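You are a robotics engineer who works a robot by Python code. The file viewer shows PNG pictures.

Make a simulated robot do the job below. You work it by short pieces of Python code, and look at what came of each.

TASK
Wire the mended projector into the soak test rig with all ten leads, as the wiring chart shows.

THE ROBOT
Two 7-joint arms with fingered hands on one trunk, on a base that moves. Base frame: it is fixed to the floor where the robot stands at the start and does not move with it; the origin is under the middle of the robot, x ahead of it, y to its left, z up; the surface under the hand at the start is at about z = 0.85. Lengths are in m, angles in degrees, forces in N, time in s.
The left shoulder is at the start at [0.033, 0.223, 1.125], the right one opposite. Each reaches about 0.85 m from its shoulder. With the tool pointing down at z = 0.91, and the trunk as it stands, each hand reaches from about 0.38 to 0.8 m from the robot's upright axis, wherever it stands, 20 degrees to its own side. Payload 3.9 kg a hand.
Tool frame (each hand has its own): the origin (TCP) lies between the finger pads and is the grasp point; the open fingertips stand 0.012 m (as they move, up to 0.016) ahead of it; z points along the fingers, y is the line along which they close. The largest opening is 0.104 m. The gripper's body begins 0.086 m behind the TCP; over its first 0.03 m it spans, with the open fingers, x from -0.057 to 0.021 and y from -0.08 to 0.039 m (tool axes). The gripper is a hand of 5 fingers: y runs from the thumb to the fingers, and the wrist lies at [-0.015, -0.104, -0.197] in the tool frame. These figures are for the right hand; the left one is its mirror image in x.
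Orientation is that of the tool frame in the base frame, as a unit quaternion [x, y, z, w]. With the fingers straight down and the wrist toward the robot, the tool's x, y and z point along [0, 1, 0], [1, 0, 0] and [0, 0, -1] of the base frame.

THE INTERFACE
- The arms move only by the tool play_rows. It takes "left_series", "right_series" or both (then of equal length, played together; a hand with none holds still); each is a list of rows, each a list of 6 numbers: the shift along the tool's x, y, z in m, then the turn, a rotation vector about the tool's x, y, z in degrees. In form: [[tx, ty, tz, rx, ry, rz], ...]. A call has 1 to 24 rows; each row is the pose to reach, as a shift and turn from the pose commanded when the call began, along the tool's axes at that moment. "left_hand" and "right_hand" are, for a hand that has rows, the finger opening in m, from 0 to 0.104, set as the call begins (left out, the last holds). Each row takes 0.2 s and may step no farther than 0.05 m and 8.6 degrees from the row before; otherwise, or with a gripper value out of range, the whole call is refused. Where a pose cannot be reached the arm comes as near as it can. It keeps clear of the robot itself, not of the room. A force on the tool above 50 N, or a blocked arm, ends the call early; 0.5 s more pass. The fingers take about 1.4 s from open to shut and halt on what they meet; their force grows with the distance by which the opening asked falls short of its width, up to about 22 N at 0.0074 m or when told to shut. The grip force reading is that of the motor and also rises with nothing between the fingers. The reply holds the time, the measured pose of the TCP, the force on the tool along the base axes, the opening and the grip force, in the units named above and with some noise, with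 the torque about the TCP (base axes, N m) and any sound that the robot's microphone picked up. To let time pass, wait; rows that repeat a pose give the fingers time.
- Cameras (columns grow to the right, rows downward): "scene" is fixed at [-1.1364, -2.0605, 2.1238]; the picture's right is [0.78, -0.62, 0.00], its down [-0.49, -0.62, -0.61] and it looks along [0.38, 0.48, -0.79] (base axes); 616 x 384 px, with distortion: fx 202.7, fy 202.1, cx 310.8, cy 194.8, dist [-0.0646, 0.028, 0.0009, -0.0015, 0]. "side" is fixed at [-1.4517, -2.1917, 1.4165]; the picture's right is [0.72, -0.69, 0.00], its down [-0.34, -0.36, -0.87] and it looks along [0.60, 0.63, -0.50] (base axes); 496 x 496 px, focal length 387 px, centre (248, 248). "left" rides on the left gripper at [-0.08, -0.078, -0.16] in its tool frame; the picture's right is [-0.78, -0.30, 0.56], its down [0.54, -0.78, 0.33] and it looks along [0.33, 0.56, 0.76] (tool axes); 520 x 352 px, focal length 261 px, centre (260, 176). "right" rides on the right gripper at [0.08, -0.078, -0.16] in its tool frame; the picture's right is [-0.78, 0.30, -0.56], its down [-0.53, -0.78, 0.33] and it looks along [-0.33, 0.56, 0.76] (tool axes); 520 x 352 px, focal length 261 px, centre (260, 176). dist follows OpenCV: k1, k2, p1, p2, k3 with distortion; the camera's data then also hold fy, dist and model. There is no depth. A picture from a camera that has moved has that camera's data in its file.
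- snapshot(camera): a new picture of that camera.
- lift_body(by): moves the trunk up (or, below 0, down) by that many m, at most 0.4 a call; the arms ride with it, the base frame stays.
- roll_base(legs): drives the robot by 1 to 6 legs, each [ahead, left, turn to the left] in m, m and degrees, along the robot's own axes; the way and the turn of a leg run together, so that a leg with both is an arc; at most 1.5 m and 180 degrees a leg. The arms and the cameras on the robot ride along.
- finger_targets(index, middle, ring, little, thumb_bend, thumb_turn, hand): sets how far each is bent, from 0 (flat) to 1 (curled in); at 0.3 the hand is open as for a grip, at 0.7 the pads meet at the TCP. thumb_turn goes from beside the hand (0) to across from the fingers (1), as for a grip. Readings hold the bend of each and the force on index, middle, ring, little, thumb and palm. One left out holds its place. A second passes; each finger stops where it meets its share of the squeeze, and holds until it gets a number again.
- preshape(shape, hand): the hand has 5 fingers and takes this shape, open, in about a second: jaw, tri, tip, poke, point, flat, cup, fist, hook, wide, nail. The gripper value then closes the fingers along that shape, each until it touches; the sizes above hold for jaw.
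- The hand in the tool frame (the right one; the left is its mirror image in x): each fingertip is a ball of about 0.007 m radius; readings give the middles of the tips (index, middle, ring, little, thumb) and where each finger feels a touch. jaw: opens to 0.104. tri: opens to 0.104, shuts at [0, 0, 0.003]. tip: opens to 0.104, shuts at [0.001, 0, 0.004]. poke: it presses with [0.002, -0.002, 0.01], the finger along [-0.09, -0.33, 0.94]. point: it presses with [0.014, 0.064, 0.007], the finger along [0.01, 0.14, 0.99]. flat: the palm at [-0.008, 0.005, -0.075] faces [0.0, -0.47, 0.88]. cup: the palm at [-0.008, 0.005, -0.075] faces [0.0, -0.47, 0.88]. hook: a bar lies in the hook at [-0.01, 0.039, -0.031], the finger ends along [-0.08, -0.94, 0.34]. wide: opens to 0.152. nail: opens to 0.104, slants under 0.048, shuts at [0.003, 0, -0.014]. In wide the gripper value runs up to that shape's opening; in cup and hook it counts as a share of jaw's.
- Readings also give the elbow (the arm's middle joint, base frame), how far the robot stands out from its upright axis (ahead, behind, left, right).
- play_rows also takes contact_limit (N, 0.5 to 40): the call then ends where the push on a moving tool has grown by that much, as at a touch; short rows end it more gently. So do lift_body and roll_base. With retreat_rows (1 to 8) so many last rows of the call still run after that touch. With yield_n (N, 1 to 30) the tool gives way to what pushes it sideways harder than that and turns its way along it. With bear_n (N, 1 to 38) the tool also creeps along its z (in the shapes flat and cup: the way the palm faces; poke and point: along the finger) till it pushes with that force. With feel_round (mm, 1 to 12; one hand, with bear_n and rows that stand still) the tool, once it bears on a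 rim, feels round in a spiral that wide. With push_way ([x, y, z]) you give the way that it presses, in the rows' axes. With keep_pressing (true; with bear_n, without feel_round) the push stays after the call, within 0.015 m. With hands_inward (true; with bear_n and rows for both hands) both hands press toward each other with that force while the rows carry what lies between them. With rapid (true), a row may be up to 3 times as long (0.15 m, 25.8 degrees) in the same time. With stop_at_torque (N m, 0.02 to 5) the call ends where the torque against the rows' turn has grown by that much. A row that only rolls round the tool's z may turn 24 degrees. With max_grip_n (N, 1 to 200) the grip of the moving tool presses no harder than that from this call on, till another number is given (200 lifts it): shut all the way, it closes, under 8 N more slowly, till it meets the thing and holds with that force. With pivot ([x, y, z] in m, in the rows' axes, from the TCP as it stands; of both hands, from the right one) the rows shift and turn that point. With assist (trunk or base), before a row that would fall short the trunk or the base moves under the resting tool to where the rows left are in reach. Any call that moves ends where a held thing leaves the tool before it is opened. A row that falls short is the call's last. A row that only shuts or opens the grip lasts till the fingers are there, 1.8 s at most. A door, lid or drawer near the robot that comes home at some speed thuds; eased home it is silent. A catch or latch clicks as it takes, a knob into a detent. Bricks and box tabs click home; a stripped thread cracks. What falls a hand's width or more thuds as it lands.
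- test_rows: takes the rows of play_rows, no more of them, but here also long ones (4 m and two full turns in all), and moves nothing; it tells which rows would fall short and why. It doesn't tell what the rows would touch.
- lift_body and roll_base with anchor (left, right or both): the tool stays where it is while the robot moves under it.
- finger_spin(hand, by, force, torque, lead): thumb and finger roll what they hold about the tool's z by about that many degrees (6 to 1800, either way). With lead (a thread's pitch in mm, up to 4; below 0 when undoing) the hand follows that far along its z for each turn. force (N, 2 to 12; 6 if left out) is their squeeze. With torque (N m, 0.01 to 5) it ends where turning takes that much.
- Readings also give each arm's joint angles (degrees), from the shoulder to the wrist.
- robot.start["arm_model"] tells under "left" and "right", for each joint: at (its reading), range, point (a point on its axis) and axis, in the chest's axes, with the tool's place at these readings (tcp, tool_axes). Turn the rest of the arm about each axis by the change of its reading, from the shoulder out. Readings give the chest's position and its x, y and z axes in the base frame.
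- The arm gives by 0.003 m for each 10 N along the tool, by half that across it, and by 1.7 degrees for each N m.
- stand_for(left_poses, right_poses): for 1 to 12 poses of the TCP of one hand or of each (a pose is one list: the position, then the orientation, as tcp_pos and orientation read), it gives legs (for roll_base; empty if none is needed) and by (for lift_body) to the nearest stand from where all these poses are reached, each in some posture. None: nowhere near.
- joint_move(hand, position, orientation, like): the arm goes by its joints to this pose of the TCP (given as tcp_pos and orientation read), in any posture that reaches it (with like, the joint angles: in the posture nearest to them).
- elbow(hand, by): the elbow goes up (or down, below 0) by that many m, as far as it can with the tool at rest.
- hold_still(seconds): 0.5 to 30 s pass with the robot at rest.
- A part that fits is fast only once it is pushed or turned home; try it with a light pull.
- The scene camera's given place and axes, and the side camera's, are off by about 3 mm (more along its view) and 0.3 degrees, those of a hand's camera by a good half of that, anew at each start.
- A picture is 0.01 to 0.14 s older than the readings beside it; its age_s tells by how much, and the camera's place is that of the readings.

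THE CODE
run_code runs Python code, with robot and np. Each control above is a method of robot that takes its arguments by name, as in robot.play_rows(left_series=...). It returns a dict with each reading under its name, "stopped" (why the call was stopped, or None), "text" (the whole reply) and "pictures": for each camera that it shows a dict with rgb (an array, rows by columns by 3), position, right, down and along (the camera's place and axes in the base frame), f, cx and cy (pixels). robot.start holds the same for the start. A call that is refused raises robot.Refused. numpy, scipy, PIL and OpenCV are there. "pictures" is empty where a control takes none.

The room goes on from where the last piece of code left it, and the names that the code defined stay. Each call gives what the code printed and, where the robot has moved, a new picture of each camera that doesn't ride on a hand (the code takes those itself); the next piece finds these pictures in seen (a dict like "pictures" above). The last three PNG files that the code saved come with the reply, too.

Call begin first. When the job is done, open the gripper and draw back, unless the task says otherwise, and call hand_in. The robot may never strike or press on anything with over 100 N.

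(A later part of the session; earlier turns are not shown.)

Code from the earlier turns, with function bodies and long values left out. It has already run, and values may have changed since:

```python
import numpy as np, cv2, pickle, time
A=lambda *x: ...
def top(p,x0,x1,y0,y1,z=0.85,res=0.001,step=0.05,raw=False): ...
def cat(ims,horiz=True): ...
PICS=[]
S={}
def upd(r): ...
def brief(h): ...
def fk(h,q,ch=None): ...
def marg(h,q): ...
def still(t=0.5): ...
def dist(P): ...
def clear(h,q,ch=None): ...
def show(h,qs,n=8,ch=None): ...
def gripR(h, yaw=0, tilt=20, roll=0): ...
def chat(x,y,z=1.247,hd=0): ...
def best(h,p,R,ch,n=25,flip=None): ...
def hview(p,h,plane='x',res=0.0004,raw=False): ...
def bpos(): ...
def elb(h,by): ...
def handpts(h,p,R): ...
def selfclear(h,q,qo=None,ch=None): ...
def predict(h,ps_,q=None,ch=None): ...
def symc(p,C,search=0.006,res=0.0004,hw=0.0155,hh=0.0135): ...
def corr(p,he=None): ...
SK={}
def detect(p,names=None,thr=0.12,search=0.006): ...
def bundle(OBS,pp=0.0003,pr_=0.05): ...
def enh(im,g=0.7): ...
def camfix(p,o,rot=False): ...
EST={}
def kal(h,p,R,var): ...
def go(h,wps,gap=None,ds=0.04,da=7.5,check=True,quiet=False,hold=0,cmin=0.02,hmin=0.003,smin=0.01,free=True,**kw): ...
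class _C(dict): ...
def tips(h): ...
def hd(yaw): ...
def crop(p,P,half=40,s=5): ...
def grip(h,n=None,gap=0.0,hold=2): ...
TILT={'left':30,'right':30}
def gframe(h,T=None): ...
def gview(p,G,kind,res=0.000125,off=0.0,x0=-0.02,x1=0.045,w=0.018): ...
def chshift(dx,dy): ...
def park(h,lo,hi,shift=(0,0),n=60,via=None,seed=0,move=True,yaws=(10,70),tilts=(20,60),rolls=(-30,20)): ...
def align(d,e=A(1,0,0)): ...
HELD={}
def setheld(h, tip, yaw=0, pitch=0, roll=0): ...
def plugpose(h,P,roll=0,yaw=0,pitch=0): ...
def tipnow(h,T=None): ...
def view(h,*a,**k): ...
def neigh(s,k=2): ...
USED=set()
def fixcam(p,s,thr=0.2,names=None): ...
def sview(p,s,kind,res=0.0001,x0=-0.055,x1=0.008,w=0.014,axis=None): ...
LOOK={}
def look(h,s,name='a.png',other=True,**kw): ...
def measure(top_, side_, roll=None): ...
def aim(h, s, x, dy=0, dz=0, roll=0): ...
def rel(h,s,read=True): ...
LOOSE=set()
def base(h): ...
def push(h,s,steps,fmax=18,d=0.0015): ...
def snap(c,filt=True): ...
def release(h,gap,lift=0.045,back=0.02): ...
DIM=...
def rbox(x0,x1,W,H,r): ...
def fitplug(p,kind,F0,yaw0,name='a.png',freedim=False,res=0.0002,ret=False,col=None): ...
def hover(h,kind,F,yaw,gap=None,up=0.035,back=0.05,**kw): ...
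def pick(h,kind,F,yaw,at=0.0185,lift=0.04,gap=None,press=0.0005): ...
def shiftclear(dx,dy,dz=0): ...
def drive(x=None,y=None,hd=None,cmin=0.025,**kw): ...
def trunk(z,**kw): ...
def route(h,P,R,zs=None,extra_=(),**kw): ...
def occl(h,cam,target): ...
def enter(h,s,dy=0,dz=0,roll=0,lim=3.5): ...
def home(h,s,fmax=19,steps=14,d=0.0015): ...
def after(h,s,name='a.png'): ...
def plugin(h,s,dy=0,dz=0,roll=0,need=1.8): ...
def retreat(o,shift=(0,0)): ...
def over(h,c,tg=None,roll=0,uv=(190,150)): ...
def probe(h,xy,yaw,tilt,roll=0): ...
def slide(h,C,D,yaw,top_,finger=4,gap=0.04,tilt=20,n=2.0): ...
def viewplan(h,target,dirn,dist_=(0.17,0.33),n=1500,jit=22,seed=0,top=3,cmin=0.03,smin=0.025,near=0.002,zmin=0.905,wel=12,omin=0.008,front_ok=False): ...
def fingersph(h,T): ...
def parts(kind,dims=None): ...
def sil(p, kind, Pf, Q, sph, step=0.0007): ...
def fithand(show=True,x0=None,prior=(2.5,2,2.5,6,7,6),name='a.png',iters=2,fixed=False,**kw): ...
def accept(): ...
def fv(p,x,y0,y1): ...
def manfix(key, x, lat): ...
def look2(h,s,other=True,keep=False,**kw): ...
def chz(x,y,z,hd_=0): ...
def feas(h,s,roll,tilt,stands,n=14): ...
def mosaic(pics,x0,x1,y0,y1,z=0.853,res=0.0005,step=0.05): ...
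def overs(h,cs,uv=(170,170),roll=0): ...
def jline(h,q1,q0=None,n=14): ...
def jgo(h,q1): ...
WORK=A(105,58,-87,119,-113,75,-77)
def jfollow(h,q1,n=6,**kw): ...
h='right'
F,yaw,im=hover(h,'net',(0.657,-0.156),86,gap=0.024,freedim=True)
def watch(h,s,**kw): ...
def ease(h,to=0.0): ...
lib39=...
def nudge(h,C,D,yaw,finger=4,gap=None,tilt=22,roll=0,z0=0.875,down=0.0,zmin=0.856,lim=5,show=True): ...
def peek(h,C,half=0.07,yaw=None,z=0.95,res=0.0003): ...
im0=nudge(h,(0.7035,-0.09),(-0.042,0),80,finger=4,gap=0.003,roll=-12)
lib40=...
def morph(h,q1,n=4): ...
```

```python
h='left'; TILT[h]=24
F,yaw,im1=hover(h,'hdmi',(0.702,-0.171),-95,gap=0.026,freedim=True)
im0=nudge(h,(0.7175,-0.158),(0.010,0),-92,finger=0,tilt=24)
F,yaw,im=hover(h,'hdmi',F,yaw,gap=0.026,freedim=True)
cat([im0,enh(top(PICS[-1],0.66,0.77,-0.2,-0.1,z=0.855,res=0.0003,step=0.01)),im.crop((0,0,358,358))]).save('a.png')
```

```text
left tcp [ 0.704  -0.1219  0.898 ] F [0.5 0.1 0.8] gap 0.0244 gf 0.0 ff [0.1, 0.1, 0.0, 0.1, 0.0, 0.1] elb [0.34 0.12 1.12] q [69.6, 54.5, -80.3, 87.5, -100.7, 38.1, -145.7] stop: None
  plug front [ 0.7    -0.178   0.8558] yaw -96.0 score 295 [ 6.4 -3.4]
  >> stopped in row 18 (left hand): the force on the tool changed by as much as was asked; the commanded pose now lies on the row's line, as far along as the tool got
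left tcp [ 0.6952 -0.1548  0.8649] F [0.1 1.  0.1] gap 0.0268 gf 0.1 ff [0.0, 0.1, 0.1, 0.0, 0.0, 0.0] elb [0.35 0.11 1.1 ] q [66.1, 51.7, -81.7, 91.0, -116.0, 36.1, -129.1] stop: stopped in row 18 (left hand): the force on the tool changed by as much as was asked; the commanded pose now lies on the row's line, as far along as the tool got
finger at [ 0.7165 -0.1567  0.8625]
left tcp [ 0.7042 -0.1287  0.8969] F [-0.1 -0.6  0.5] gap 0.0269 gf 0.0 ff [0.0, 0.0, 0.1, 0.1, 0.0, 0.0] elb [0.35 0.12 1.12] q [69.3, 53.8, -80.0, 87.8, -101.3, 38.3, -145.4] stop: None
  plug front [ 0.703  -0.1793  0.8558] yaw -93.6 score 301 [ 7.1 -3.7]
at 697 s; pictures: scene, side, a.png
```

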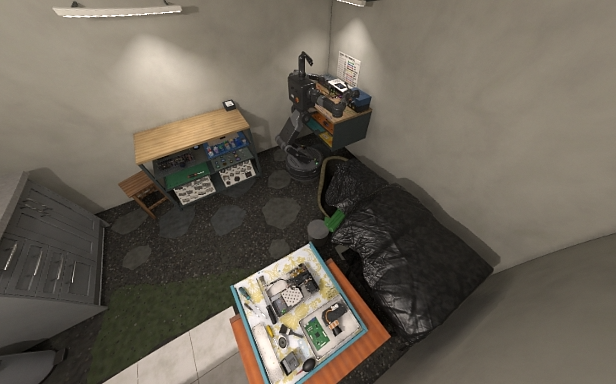

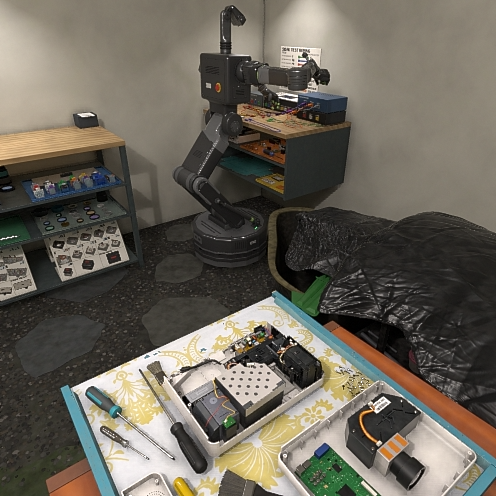

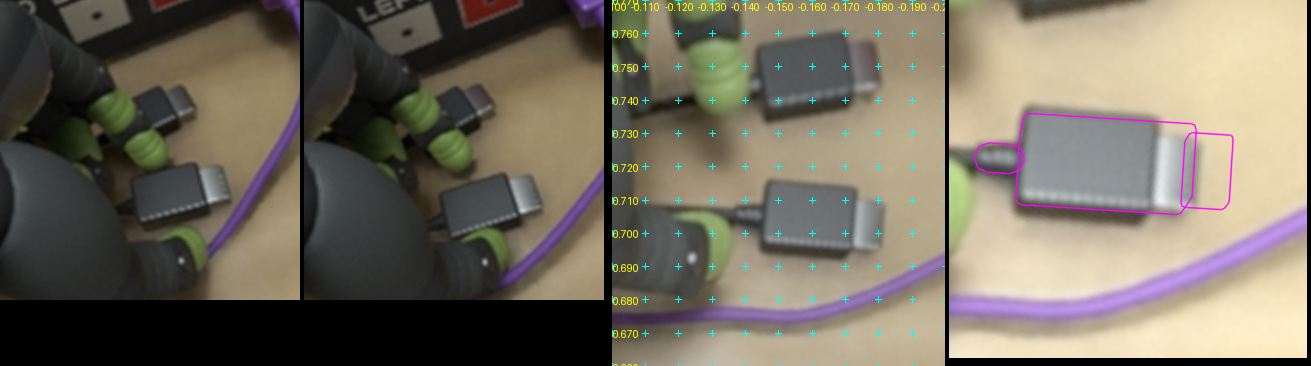

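```python
DIM['hdmi']=(0.027,0.0195,0.0105,0.008,0.014,0.0048)
pick(h,'hdmi',A(0.7033,-0.1725,0),-94,at=0.018,gap=0.0255,press=0.001).save('b.png'); print(S['left_fingertips'])
s='P_DIGITAL'; LOOK.clear()
go(h,(A(0.69,-0.13,0.93),gripR(h,-70,24)))
drive(0.14,-0.29)
route(h,*plugpose(h,SK[s]-A(0.04,0,0))); still(); b0=snap(h)
go(h,plugpose(h,SK[s]-A(0.022,0,0)))
watch(h,s); look2(h,s,prior=(2.5,2,2.5,3,10,8))
```

```text
>> stopped in row 10 (left hand): the force on the tool changed by as much as was asked; the commanded pose now lies on the row's line, as far along as the tool got
left tcp [ 0.7059 -0.153   0.8633] F [-0.6  0.4  0.3] gap 0.0259 gf 0.1 ff [0.1, 0.1, 0.0, 0.0, 0.1, 0.1] elb [0.36 0.11 1.1 ] q [66.3, 50.3, -81.3, 87.2, -110.1, 35.7, -136.9] stop: stopped in row 10 (left hand): the force on the tool changed by as much as was asked; the commanded pose now lies on the row's line, as far along as the tool got
left tcp [ 0.7064 -0.1525  0.8628] F [ 0.3 -0.7  0.9] gap 0.0187 gf 3.3 ff [2.7, 0.1, 0.0, 0.0, 4.2, 0.0] elb [0.36 0.11 1.1 ] q [66.3, 50.2, -81.3, 87.0, -109.9, 35.6, -137.2] stop: None
left tcp [ 0.7059 -0.1533  0.8638] F [-0.1  0.7  0.6] gap 0.0173 gf 9.7 ff [8.0, 0.1, 0.0, 0.0, 9.3, 0.1] elb [0.36 0.11 1.1 ] q [66.3, 50.2, -81.3, 87.0, -109.9, 35.6, -137.2] stop: None
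left tcp [ 0.7031 -0.1527  0.9011] F [ 0.5  0.9 -0.1] gap 0.0173 gf 10.0 ff [8.3, 0.0, 0.0, 0.1, 8.2, 0.1] elb [0.36 0.11 1.12] q [69.5, 52.0, -79.9, 90.8, -108.8, 40.1, -135.8] stop: None
[[0.0007, 0.0143, 0.0038], [0.0078, -0.0016, -0.058], [0.0244, -0.0039, -0.0653], [0.0369, -0.0064, -0.0695], [-0.0017, -0.016, 0.0031]]
left tcp [ 0.6886 -0.1301  0.9314] F [ 0.2 -0.2 -0.5] gap 0.0173 gf 9.6 ff [8.2, 0.0, 0.0, 0.0, 8.3, 0.0] elb [0.33 0.13 1.12] q [68.0, 56.2, -76.1, 105.3, -135.4, 55.9, -94.0] stop: None
base [ 0.1362 -0.2924  0.95  ] None [0.588, 0.361, 0.556, 0.619]
left tcp [ 0.7065 -0.0455  0.8899] F [-1.  -0.   0.6] gap 0.0167 gf 9.5 ff [9.1, 0.0, 0.0, 0.0, 9.1, 0.1] elb [0.43 0.09 1.13] q [78.0, 30.8, -93.6, 87.3, -138.8, 100.8, -24.9] stop: None
left tcp [ 0.7242 -0.0465  0.8906] F [0.3 0.  0.3] gap 0.0166 gf 10.2 ff [8.8, 0.0, 0.0, 0.0, 8.8, 0.0] elb [0.44 0.08 1.13] q [78.3, 28.9, -93.5, 82.5, -138.7, 98.7, -27.2] stop: None
view [ 0.595 -0.158  0.951] cam [ 0.661 -0.307  1.058] el 32 D 0.33 [ 75. 140.] [ 79.  22. -92.  95. -93.  43. -14.] clear 0.060 0.064 0.036
right tcp [ 0.591  -0.1576  0.9527] F [-0.4 -0.5 -0.5] gap 0.0047 gf 0.1 ff [0.0, 0.0, 0.0, 0.0, 0.0, 0.0] elb [ 0.46 -0.62  1.12] q [77.4, 22.7, -90.9, 96.3, -94.2, 43.5, -14.1] stop: None
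  fix left [-1.2  0.5 -0.2] ['NET', 'VIDEO']
  fix right [-0.2 -0.5 -0.6] ['PR', 'NET', 'VIDEO', 'PB']
  fit [-0.   0.1 -1.1 -1.9 -0.6  0.7] tip [-23.5   1.4  -1.4] yaw 0.6 pitch -0.7 roll -1.9
at 721 s; pictures: scene, side, b.png, a.png
```

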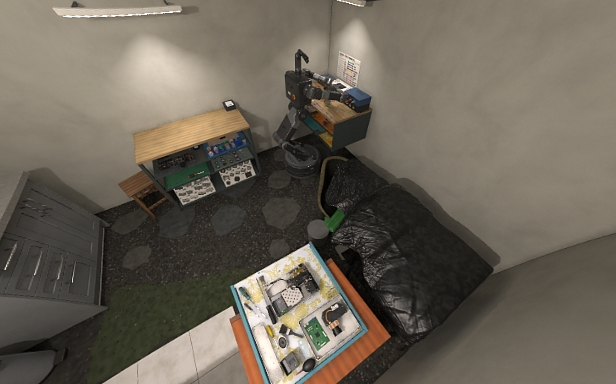

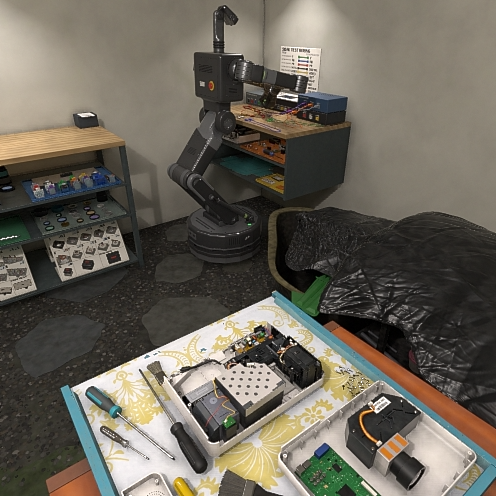

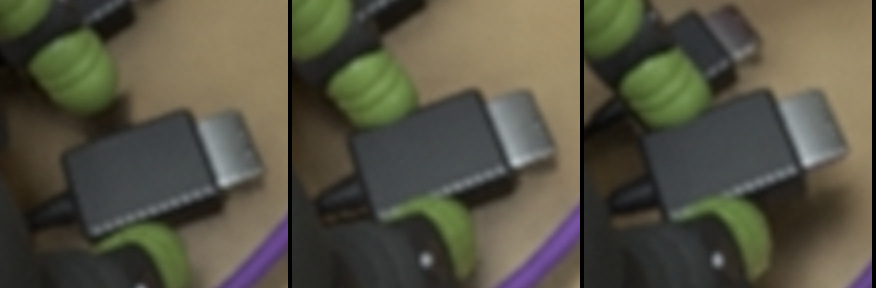

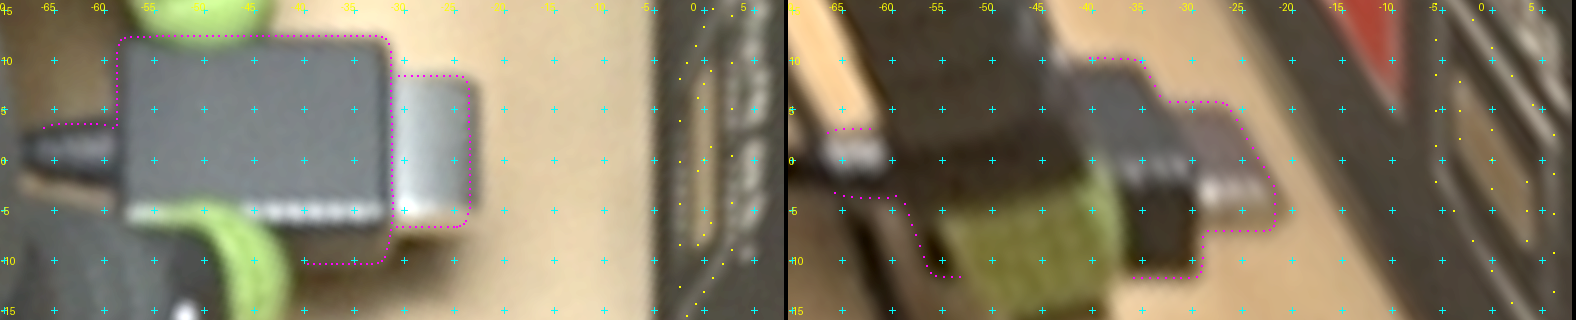

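```python
accept(); DIM['hdmi']=(0.027,0.0195,0.0105,0.009,0.014,0.0048); HELD[h]=(HELD[h][0]+HELD[h][1][:,0]*0.001,HELD[h][1])
go(h,aim(h,s,-14),quiet=True); go(h,aim(h,s,-8),quiet=True); look2(h,s,keep=True,prior=(1,1,1,2,3,3),name='b.png')
t=(LOOK['fit'][0]-SK[s])*1000
if abs(t[1])<1.5 and abs(t[2])<1.5: accept(); plugin(h,s,need=1.3)
```

```text
in grip [27.7  0.3 -7.8] off [-1.3  0.8 -0.3]
  fix left [-1.  -0.5 -0.6] ['PR', 'NET', 'VIDEO']
  fit [-0.1 -0.3  0.8  0.2  0.6 -0.4] tip [-8.1 -1.7  0.9] yaw -0.3 pitch 0.4 roll 0.3
at 723 s; pictures: scene, side, b.png
```

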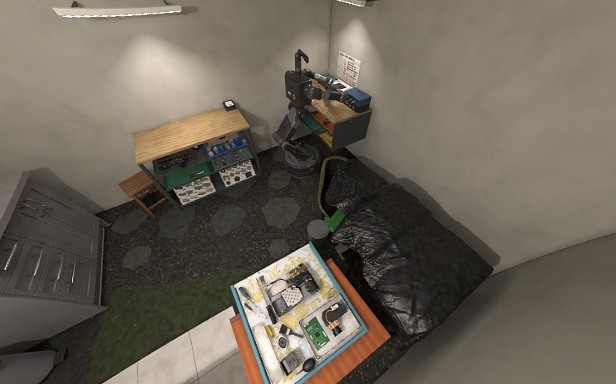

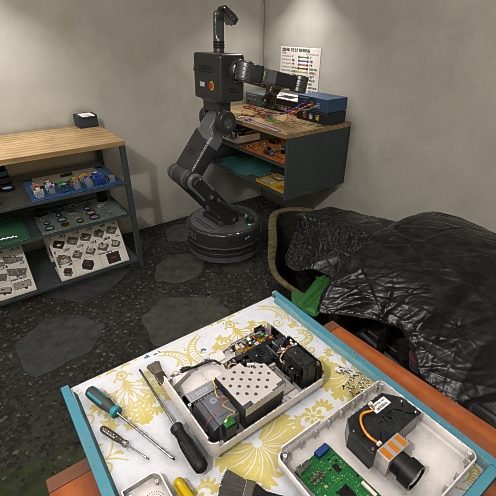

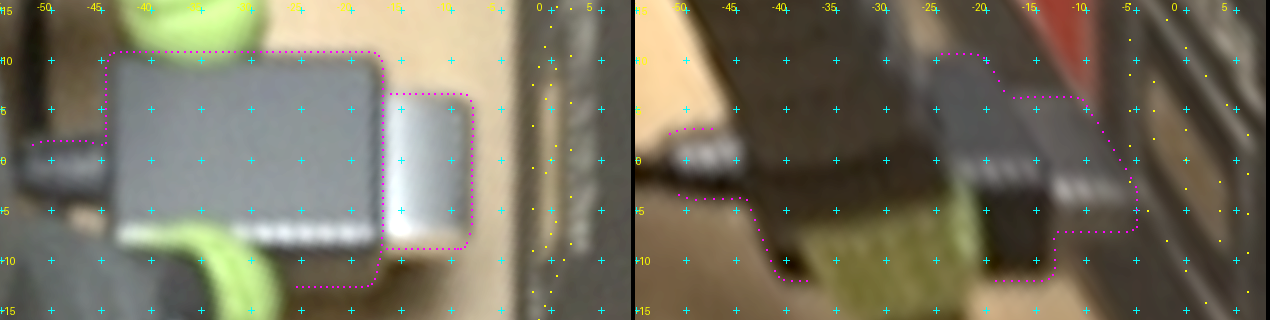

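```python
plugin(h,s,dy=0.3,dz=0.4,need=1.3)
```

```text
>> stopped in row 8 (left hand): the force on the tool changed by as much as was asked; the commanded pose now lies on the row's line, as far along as the tool got
left tcp [ 0.7493 -0.0474  0.8903] F [-1.9  0.8 -0.2] gap 0.0159 gf 18.5 ff [17.4, 0.1, 0.0, 0.1, 16.6, 0.0] elb [0.45 0.06 1.13] q [78.7, 25.2, -94.5, 75.4, -140.0, 96.4, -29.6] stop: stopped in row 8 (left hand): the force on the tool changed by as much as was asked; the commanded pose now lies on the row's line, as far along as the tool got
entered [-0.9  2.9 -1.1] [-2.9  2.2 -0.5]
NOT IN
  no fix left
  fix right [-0.1 -0.5 -0.4] ['NET', 'VIDEO']
  predicted tip [3.1 0.5 0.2] dir [ 1.     0.005 -0.003]
at 727 s; pictures: scene, side, a.png
```

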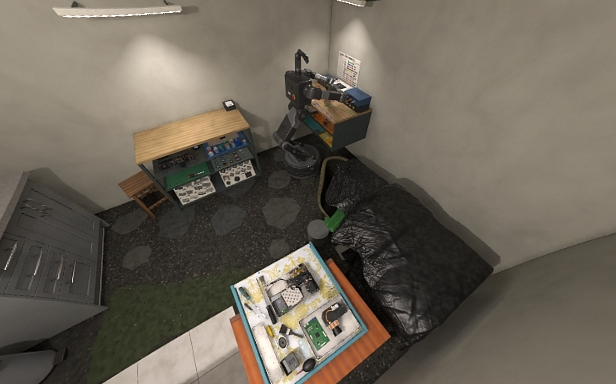

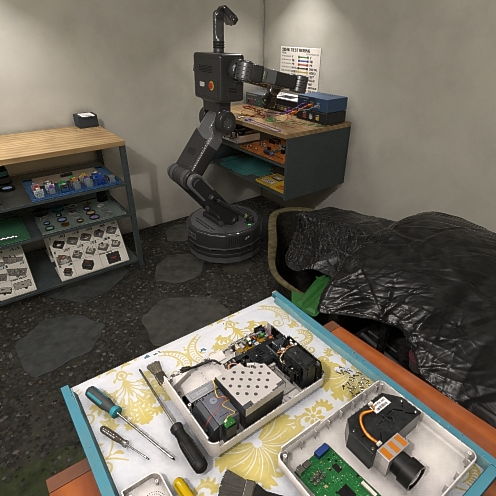

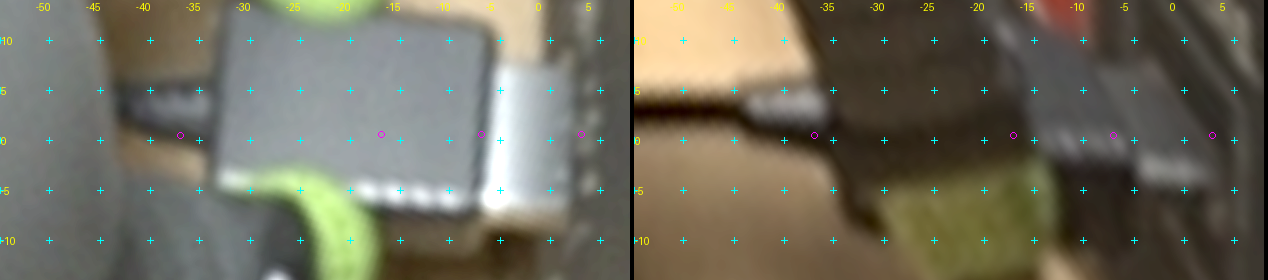

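```python
LOOSE.add(h); EST[h][0]=EST[h][0]; go(h,(base(h)[0]+A(0,-0.0012,0),None),check=False,free=False,quiet=True)
USED.add(s); g=home(h,s,fmax=14,steps=11)
if g: release(h,0.0245); after(h,s)
else: look(h,s)
```

```text
0 read [ 2.5  0.7 -0.7] F [-4.   1.5 -0.5] gf 21.8
1 read [ 3.2 -0.2 -1. ] F [-6.8  1.6  1.2] gf 22.5
2 read [ 4.4 -0.1  0.6] F [-6.   2.7  1.6] gf 22.0
3 read [ 4.1  0.6 -0.4] F [-9.8  2.3  1.2] gf 22.0
4 read [ 6.   0.1 -0.4] F [-11.    2.8   1.3] gf 21.3
  >> heard: snap
5 read [ 9.1 -0.2  0.3] F [-8.5  2.1  0.9] gf 22.3
6 read [ 9.  -0.5  0. ] F [-8.3  1.2  1.2] gf 21.7
eased [-0.5  2.6  0.3]
left tcp [ 0.7558 -0.049   0.8903] F [ 0.2 -1.1  0.5] gap 0.0239 gf 0.0 ff [0.0, 0.0, 0.0, 0.0, 0.0, 0.0] elb [0.45 0.05 1.13] q [78.8, 24.3, -94.7, 73.8, -140.3, 95.6, -30.1] stop: None
left tcp [ 0.735  -0.0494  0.9355] F [0.1 0.6 0.3] gap 0.0239 gf 0.1 ff [0.0, 0.0, 0.0, 0.0, 0.0, 0.0] elb [0.45 0.07 1.16] q [85.0, 27.9, -96.7, 83.0, -135.1, 100.5, -28.0] stop: None
  fix right [-0.  -0.8 -0.7] ['NET', 'VIDEO']
at 739 s; pictures: scene, side, a.png
```

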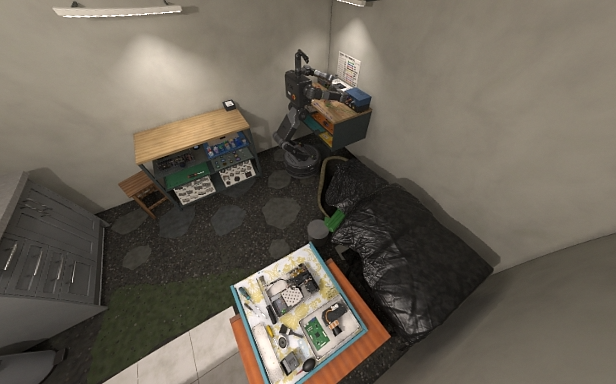

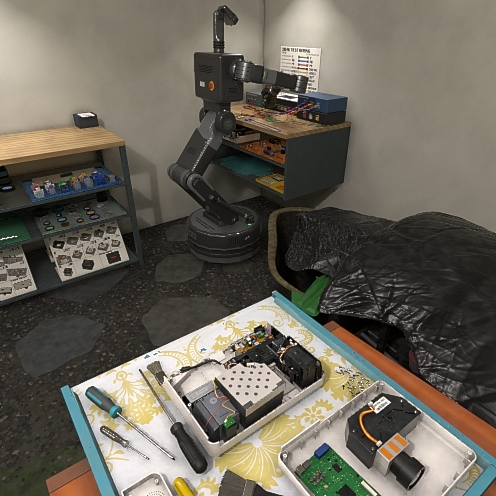

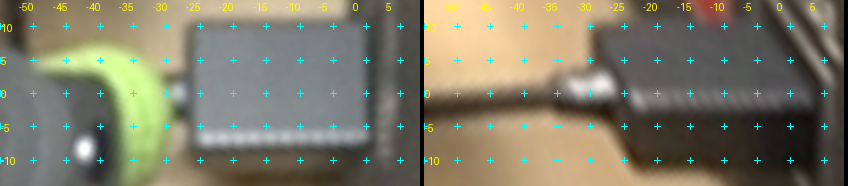

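```python
lib41=r'''
def rest(o):
    sg=1 if o=='left' else -1; p0,R0=base(o); b=bpos()
    park(o,(b[0]+0.44,b[1]+min(sg*0.22,sg*0.34),1.08),(b[0]+0.54,b[1]+max(sg*0.22,sg*0.34),1.2),via=[(p0+A(-0.02,sg*0.07,0.05),None)],yaws=(50,90),tilts=(20,55),rolls=(-25,15))
'''
open('lib41.py','w').write(lib41); exec(lib41)
rest('right')
go(h,(A(0.69,-0.06,0.97),gripR(h,-40,26)),gap=0.003)
drive(0.14,-0.34)
peek(h,(0.70,-0.11),half=0.08,yaw=-70,res=0.0004).save('a.png')
```

```text
park 0.109 [ 0.6399 -0.6001  1.0849] [  96.   84.  -90.  119. -112.   49.  -74.]
right tcp [ 0.6399 -0.6014  1.0841] F [-1.   0.6  0. ] gap 0.0047 gf 0.2 ff [0.0, 0.0, 0.0, 0.0, 0.1, 0.0] elb [ 0.23 -0.84  1.2 ] q [90.2, 83.2, -84.1, 118.5, -112.5, 49.4, -74.8] stop: None
left tcp [ 0.6891 -0.061   0.9704] F [ 0.  -0.3  0.2] gap 0.0036 gf 0.0 ff [0.0, 0.0, 0.0, 0.1, 0.1, 0.0] elb [0.38 0.17 1.19] q [89.4, 49.6, -98.4, 110.0, -139.6, 76.3, -52.0] stop: None
base [ 0.1398 -0.3384  1.25  ] None [0.575, 0.359, 0.528, 0.614]
at 748 s; pictures: scene, side, a.png
```

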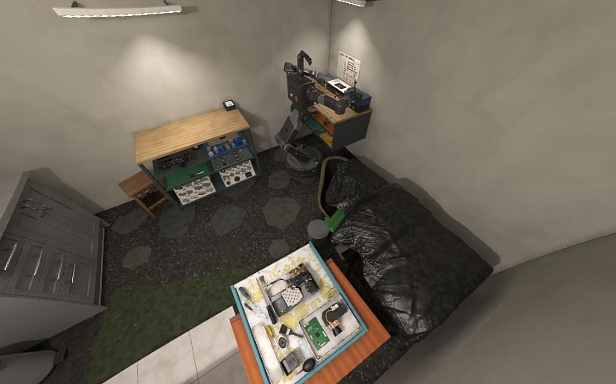

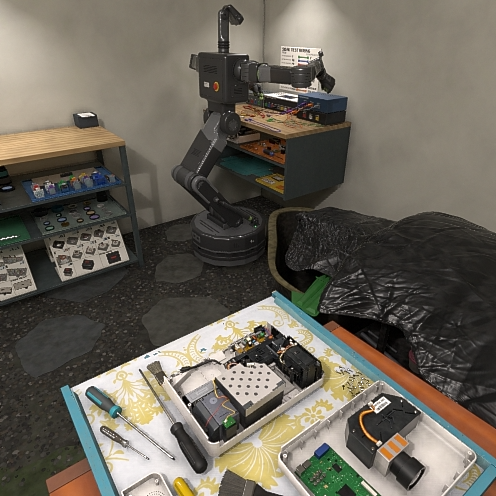

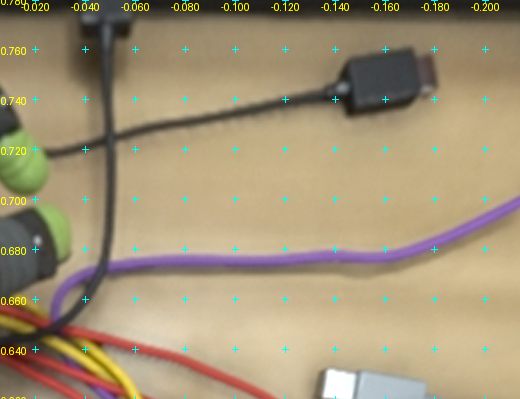

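```python
im0=nudge(h,(0.7565,-0.133),(-0.052,0.004),-5,finger=4,tilt=30)
cat([im0,peek(h,(0.70,-0.12),half=0.07,yaw=-60,res=0.0004)]).save('a.png')
```

```text
>> stopped in row 18 (left hand): the force on the tool changed by as much as was asked; the commanded pose now lies on the row's line, as far along as the tool got
left tcp [ 0.7545 -0.1235  0.8635] F [-0.5  0.5 -0.1] gap 0.0044 gf 0.0 ff [0.0, 0.0, 0.0, 0.0, 0.8, 0.0] elb [0.45 0.01 1.11] q [76.5, 24.7, -97.5, 77.8, -144.7, 90.0, -23.5] stop: stopped in row 18 (left hand): the force on the tool changed by as much as was asked; the commanded pose now lies on the row's line, as far along as the tool got
finger at [ 0.7563 -0.1333  0.8607]
at 768 s; pictures: scene, side, a.png
```

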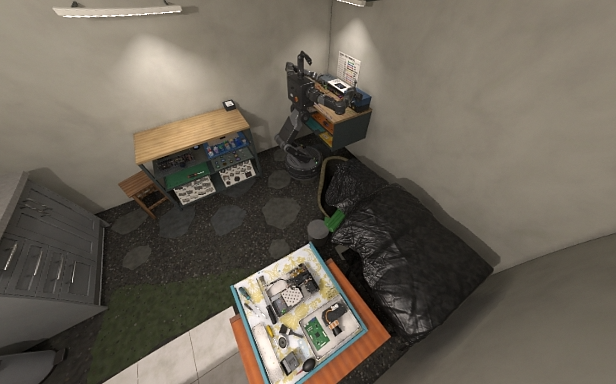

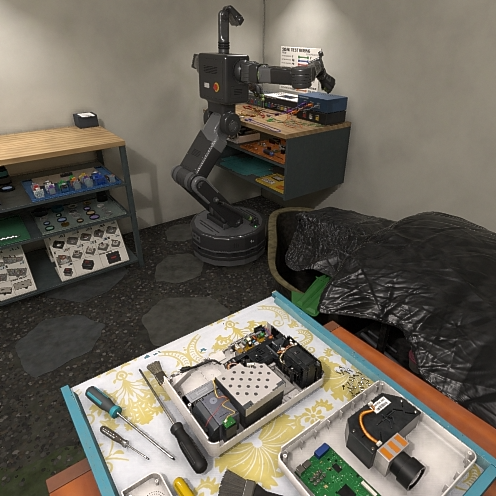

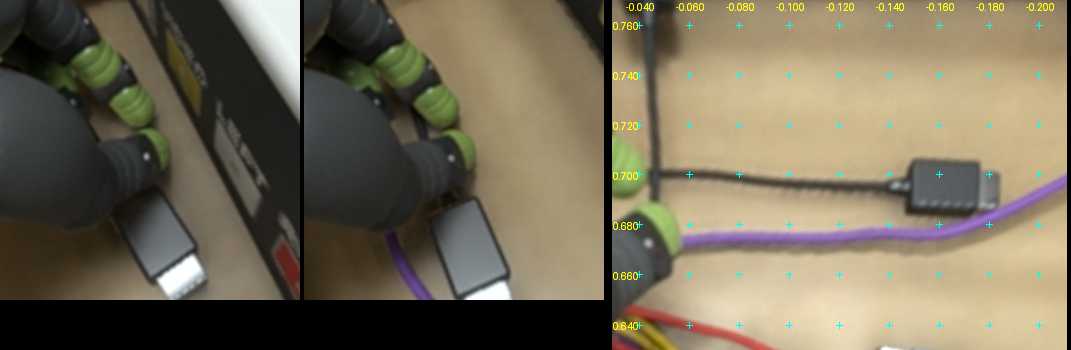

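```python
im0=nudge(h,(0.686,-0.134),(0.017,0),-5,finger=4,tilt=30)
TILT[h]=24
src=open('lib23.py').read().replace("use=[0,1,2] if kind=='net' else [0,2]","use=[0,1,2] if kind in('net','hdmi') else [0,2]")
i=src.index('def fitplug'); j=src.index('def hover'); lib42=src[i:j]; open('lib42.py','w').write(lib42); exec(lib42)
F,yaw,im=hover(h,'hdmi',(0.707,-0.175),-92,gap=0.026,freedim=False)
cat([im0,enh(top(PICS[-1],0.66,0.77,-0.2,-0.1,z=0.855,res=0.0003,step=0.01)),im]).save('a.png')
```

```text
>> stopped in row 19 (left hand): the force on the tool changed by as much as was asked; the commanded pose now lies on the row's line, as far along as the tool got
left tcp [ 0.6848 -0.1239  0.8628] F [ 1.3 -0.8  0.4] gap 0.0055 gf 0.1 ff [0.0, 0.1, 0.0, 0.1, 0.9, 0.0] elb [0.44 0.04 1.14] q [80.6, 30.6, -106.0, 96.2, -141.5, 95.3, -11.4] stop: stopped in row 19 (left hand): the force on the tool changed by as much as was asked; the commanded pose now lies on the row's line, as far along as the tool got
finger at [ 0.6858 -0.1346  0.8603]
left tcp [ 0.7079 -0.1253  0.8966] F [ 0.7 -0.2 -0.4] gap 0.0271 gf 0.0 ff [0.0, 0.0, 0.0, 0.0, 0.1, 0.1] elb [0.39 0.12 1.22] q [101.4, 47.3, -127.4, 90.1, -98.9, 17.7, -122.7] stop: None
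  plug front [ 0.7068 -0.1737  0.8558] yaw -93.8 score 274 []
at 785 s; pictures: scene, side, a.png
```

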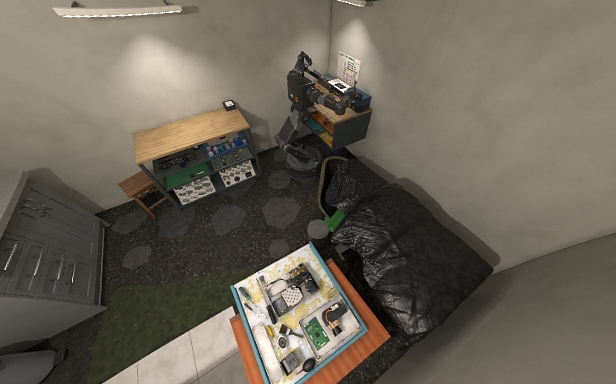

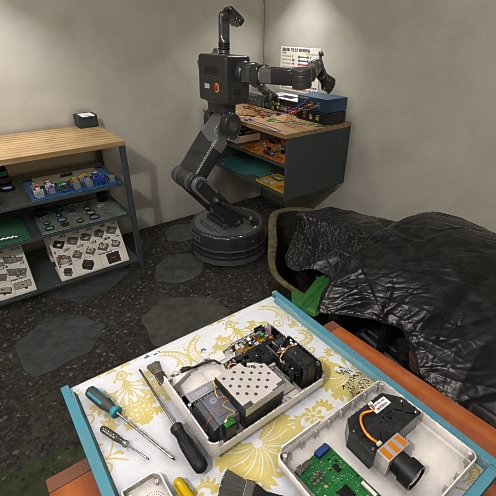

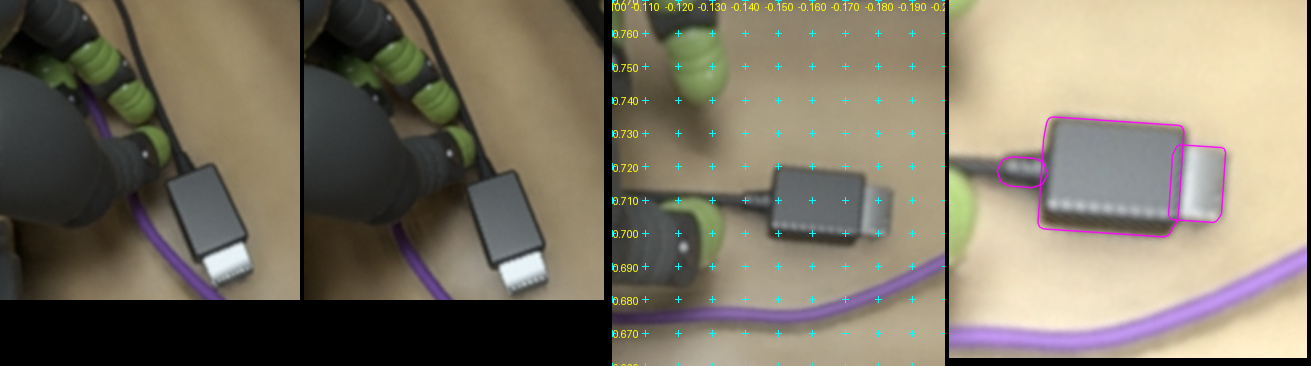

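```python
def feas2(h,s,roll,tilt,stands,n=20):
    R=gripR(h,0,tilt,roll); o_='right' if h=='left' else 'left'
    for st in stands:
        o=[]; ch=chz(*st)
        for dx in (-0.065,-0.02):
            qs=best(h,SK[s]+A(dx,0,0.006),R,ch,n,1); qs.sort(key=lambda q:-min(marg(h,q)/400,clear(h,q,ch)))
            o.append((round(marg(h,qs[0])),round(float(clear(h,qs[0],ch)),3),qs[0].round(0).astype(int).tolist()) if qs else None)
        sh=fk(o_,WORK,ch)[2][1]
        print(st,o,'other shoulder dist %.2f'%np.linalg.norm(sh-SK[s]))
feas2('left','G_DIGITAL',0,24,[(0.2,-0.2,1.17,0),(0.22,-0.28,1.17,0),(0.2,-0.12,1.17,20),(0.24,-0.18,1.17,20),(0.24,-0.12,1.17,35),(0.26,-0.2,1.17,35)])
```

```text
(0.2, -0.2, 1.17, 0) [(3, -0.02, [27, 17, 14, 101, 161, 96, -107]), (3, 0.006, [115, 53, -144, 90, -124, 64, -30])] other shoulder dist 0.94
(0.22, -0.28, 1.17, 0) [(15, 0.033, [33, 72, -35, 96, -149, 80, -62]), (16, 0.04, [49, 66, -49, 86, -148, 79, -63])] other shoulder dist 0.99
(0.2, -0.12, 1.17, 20) [(5, 0.019, [41, 4, -19, 87, 159, 97, -93]), (10, 0.031, [46, -13, 0, 74, 140, 84, -104])] other shoulder dist 0.82
(0.24, -0.18, 1.17, 20) [(4, 0.011, [39, -19, 19, 93, 136, 79, -127]), (6, 0.015, [43, 4, -10, 81, 158, 90, -101])] other shoulder dist 0.85
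(0.24, -0.12, 1.17, 35) [(6, 0.029, [43, -7, -27, 81, 158, 93, -95]), (5, 0.04, [50, -10, -27, 67, 159, 88, -92])] other shoulder dist 0.75
(0.26, -0.2, 1.17, 35) [(10, 0.027, [70, 24, -73, 80, -154, 85, -64]), (21, 0.04, [81, 17, -89, 66, -143, 76, -59])] other shoulder dist 0.80
at 785 s; pictures: none, as the robot has not moved
```

```python
import inspect,os
print(os.getcwd(), sorted(os.listdir('.')))
import re,glob
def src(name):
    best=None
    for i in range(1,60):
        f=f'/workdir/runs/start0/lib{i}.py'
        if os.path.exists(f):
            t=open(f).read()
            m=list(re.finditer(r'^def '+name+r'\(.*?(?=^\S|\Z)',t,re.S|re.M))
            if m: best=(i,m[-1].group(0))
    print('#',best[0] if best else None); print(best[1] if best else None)
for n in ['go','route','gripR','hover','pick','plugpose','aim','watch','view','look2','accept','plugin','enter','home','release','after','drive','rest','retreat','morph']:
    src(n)
```

```text
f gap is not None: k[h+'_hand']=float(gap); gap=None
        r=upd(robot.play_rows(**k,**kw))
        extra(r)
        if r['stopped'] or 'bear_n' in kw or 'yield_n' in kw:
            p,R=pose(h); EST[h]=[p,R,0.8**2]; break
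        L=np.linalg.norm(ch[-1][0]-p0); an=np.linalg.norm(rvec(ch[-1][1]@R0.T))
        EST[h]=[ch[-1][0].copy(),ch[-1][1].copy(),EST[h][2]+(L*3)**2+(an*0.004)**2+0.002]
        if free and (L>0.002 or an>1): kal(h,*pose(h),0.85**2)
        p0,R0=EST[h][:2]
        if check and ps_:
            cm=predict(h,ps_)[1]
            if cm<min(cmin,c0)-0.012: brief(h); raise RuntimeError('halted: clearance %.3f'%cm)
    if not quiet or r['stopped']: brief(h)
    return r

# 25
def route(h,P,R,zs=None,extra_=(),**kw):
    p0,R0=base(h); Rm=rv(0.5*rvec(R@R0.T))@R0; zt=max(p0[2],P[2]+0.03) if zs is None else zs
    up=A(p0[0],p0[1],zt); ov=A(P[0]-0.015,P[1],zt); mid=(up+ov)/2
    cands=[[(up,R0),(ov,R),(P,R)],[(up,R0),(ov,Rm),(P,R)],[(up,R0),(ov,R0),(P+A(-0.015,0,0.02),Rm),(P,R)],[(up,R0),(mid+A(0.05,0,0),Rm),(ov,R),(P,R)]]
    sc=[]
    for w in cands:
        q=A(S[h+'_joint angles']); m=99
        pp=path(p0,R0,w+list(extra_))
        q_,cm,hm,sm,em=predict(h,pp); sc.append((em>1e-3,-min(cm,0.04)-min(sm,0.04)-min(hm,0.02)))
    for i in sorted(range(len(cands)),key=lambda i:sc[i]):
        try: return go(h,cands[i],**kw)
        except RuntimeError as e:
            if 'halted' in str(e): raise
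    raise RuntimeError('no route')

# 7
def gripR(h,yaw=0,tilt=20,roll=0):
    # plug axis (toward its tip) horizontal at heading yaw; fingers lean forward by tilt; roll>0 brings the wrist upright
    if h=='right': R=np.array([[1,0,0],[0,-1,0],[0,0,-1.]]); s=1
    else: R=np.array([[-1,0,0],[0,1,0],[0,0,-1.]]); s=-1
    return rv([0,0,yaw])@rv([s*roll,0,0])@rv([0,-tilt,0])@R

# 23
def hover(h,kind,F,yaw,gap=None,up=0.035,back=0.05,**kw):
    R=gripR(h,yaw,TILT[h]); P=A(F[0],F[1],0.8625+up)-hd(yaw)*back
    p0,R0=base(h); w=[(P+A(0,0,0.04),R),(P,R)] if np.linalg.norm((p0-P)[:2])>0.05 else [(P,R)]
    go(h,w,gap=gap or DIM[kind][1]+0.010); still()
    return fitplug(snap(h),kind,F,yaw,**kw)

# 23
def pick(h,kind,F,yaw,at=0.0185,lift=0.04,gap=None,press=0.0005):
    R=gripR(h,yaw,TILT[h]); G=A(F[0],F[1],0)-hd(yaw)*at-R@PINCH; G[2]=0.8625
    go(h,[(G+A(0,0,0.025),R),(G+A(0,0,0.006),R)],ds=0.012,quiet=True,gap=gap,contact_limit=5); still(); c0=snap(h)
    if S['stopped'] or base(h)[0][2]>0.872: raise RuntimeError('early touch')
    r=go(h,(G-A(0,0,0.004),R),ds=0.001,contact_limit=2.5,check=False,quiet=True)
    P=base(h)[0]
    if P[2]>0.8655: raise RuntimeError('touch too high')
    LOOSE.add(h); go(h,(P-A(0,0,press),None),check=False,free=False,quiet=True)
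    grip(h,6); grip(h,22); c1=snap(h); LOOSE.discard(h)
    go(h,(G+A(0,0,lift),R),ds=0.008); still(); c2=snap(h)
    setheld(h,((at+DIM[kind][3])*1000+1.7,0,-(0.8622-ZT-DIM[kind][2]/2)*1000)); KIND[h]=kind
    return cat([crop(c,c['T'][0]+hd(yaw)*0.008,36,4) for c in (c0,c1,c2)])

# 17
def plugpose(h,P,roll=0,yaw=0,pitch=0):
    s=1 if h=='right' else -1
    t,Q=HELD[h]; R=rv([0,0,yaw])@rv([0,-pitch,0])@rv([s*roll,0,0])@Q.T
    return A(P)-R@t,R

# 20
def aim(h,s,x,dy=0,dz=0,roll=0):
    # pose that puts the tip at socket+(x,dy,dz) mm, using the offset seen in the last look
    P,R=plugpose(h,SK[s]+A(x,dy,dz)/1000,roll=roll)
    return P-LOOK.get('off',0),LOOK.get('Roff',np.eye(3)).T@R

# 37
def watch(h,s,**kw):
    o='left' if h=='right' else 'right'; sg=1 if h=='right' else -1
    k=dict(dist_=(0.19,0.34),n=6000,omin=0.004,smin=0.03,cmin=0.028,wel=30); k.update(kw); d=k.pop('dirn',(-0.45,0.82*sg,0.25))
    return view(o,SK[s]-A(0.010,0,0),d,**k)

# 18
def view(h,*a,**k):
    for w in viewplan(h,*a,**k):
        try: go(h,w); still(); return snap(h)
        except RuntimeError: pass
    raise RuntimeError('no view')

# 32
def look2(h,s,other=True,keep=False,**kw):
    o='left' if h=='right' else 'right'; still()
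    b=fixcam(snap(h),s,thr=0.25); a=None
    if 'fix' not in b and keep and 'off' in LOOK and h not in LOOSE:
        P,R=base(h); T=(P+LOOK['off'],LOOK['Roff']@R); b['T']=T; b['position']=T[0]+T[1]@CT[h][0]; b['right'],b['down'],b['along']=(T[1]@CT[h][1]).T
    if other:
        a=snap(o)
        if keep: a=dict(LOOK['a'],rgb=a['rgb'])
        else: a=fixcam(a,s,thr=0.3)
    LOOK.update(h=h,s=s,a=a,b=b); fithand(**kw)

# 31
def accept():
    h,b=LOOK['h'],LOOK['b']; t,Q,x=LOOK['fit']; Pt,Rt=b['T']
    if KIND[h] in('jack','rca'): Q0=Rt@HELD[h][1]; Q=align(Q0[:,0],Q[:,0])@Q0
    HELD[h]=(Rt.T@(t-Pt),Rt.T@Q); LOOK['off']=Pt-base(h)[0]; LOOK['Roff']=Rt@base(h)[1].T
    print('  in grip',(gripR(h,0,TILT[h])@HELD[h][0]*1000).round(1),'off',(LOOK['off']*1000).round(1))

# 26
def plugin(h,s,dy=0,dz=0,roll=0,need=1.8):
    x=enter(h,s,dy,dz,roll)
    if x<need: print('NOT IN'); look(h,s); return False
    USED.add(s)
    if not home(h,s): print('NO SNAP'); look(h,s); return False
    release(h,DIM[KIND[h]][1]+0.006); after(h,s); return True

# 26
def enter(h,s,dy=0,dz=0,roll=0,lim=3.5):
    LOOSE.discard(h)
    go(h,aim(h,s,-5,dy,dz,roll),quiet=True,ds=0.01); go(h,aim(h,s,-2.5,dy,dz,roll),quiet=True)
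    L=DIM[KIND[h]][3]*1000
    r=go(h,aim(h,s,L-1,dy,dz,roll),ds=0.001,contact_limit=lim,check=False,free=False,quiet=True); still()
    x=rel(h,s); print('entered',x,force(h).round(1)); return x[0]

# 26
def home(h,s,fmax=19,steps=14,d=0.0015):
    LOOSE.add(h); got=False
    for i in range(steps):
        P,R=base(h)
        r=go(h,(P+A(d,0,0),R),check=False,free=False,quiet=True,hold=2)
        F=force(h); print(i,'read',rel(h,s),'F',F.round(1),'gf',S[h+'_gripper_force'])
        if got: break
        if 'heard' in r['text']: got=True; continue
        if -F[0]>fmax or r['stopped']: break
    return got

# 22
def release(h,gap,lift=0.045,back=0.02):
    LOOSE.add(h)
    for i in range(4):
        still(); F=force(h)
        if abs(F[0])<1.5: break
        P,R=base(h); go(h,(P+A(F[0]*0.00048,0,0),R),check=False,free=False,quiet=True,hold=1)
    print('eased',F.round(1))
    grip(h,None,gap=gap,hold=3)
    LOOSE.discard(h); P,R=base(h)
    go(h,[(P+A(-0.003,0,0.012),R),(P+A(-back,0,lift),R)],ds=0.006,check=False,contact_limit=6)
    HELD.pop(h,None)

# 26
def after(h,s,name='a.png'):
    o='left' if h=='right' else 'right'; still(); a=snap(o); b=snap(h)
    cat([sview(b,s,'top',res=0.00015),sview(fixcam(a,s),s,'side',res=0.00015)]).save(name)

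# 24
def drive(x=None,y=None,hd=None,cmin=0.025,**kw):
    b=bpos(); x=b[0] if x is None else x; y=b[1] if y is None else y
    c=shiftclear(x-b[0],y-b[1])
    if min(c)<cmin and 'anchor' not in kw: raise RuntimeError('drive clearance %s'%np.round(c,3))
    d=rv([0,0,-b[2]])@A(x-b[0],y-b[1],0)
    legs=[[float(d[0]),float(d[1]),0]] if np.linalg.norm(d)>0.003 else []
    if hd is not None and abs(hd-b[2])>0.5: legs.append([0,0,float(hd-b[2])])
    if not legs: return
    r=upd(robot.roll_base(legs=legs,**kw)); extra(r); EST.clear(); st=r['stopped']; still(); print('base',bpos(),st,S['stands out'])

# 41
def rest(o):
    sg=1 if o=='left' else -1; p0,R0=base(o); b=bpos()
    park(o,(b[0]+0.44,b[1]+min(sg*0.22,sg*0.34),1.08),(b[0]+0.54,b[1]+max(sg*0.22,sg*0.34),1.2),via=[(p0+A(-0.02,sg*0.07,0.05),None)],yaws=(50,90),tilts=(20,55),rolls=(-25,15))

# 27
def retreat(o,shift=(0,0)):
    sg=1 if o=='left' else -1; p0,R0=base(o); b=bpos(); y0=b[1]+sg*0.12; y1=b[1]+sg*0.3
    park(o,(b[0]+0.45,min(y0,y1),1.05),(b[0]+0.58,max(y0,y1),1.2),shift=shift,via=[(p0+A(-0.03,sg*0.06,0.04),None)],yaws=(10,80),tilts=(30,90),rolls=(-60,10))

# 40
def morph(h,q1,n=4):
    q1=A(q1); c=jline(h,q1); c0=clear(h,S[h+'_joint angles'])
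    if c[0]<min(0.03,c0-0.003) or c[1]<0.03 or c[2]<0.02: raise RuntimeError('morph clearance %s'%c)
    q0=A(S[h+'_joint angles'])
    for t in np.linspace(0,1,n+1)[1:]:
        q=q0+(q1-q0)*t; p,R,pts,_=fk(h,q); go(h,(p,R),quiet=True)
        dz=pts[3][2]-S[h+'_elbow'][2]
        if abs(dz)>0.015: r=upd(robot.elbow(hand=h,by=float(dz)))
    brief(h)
at 785 s; pictures: none, as the robot has not moved
```

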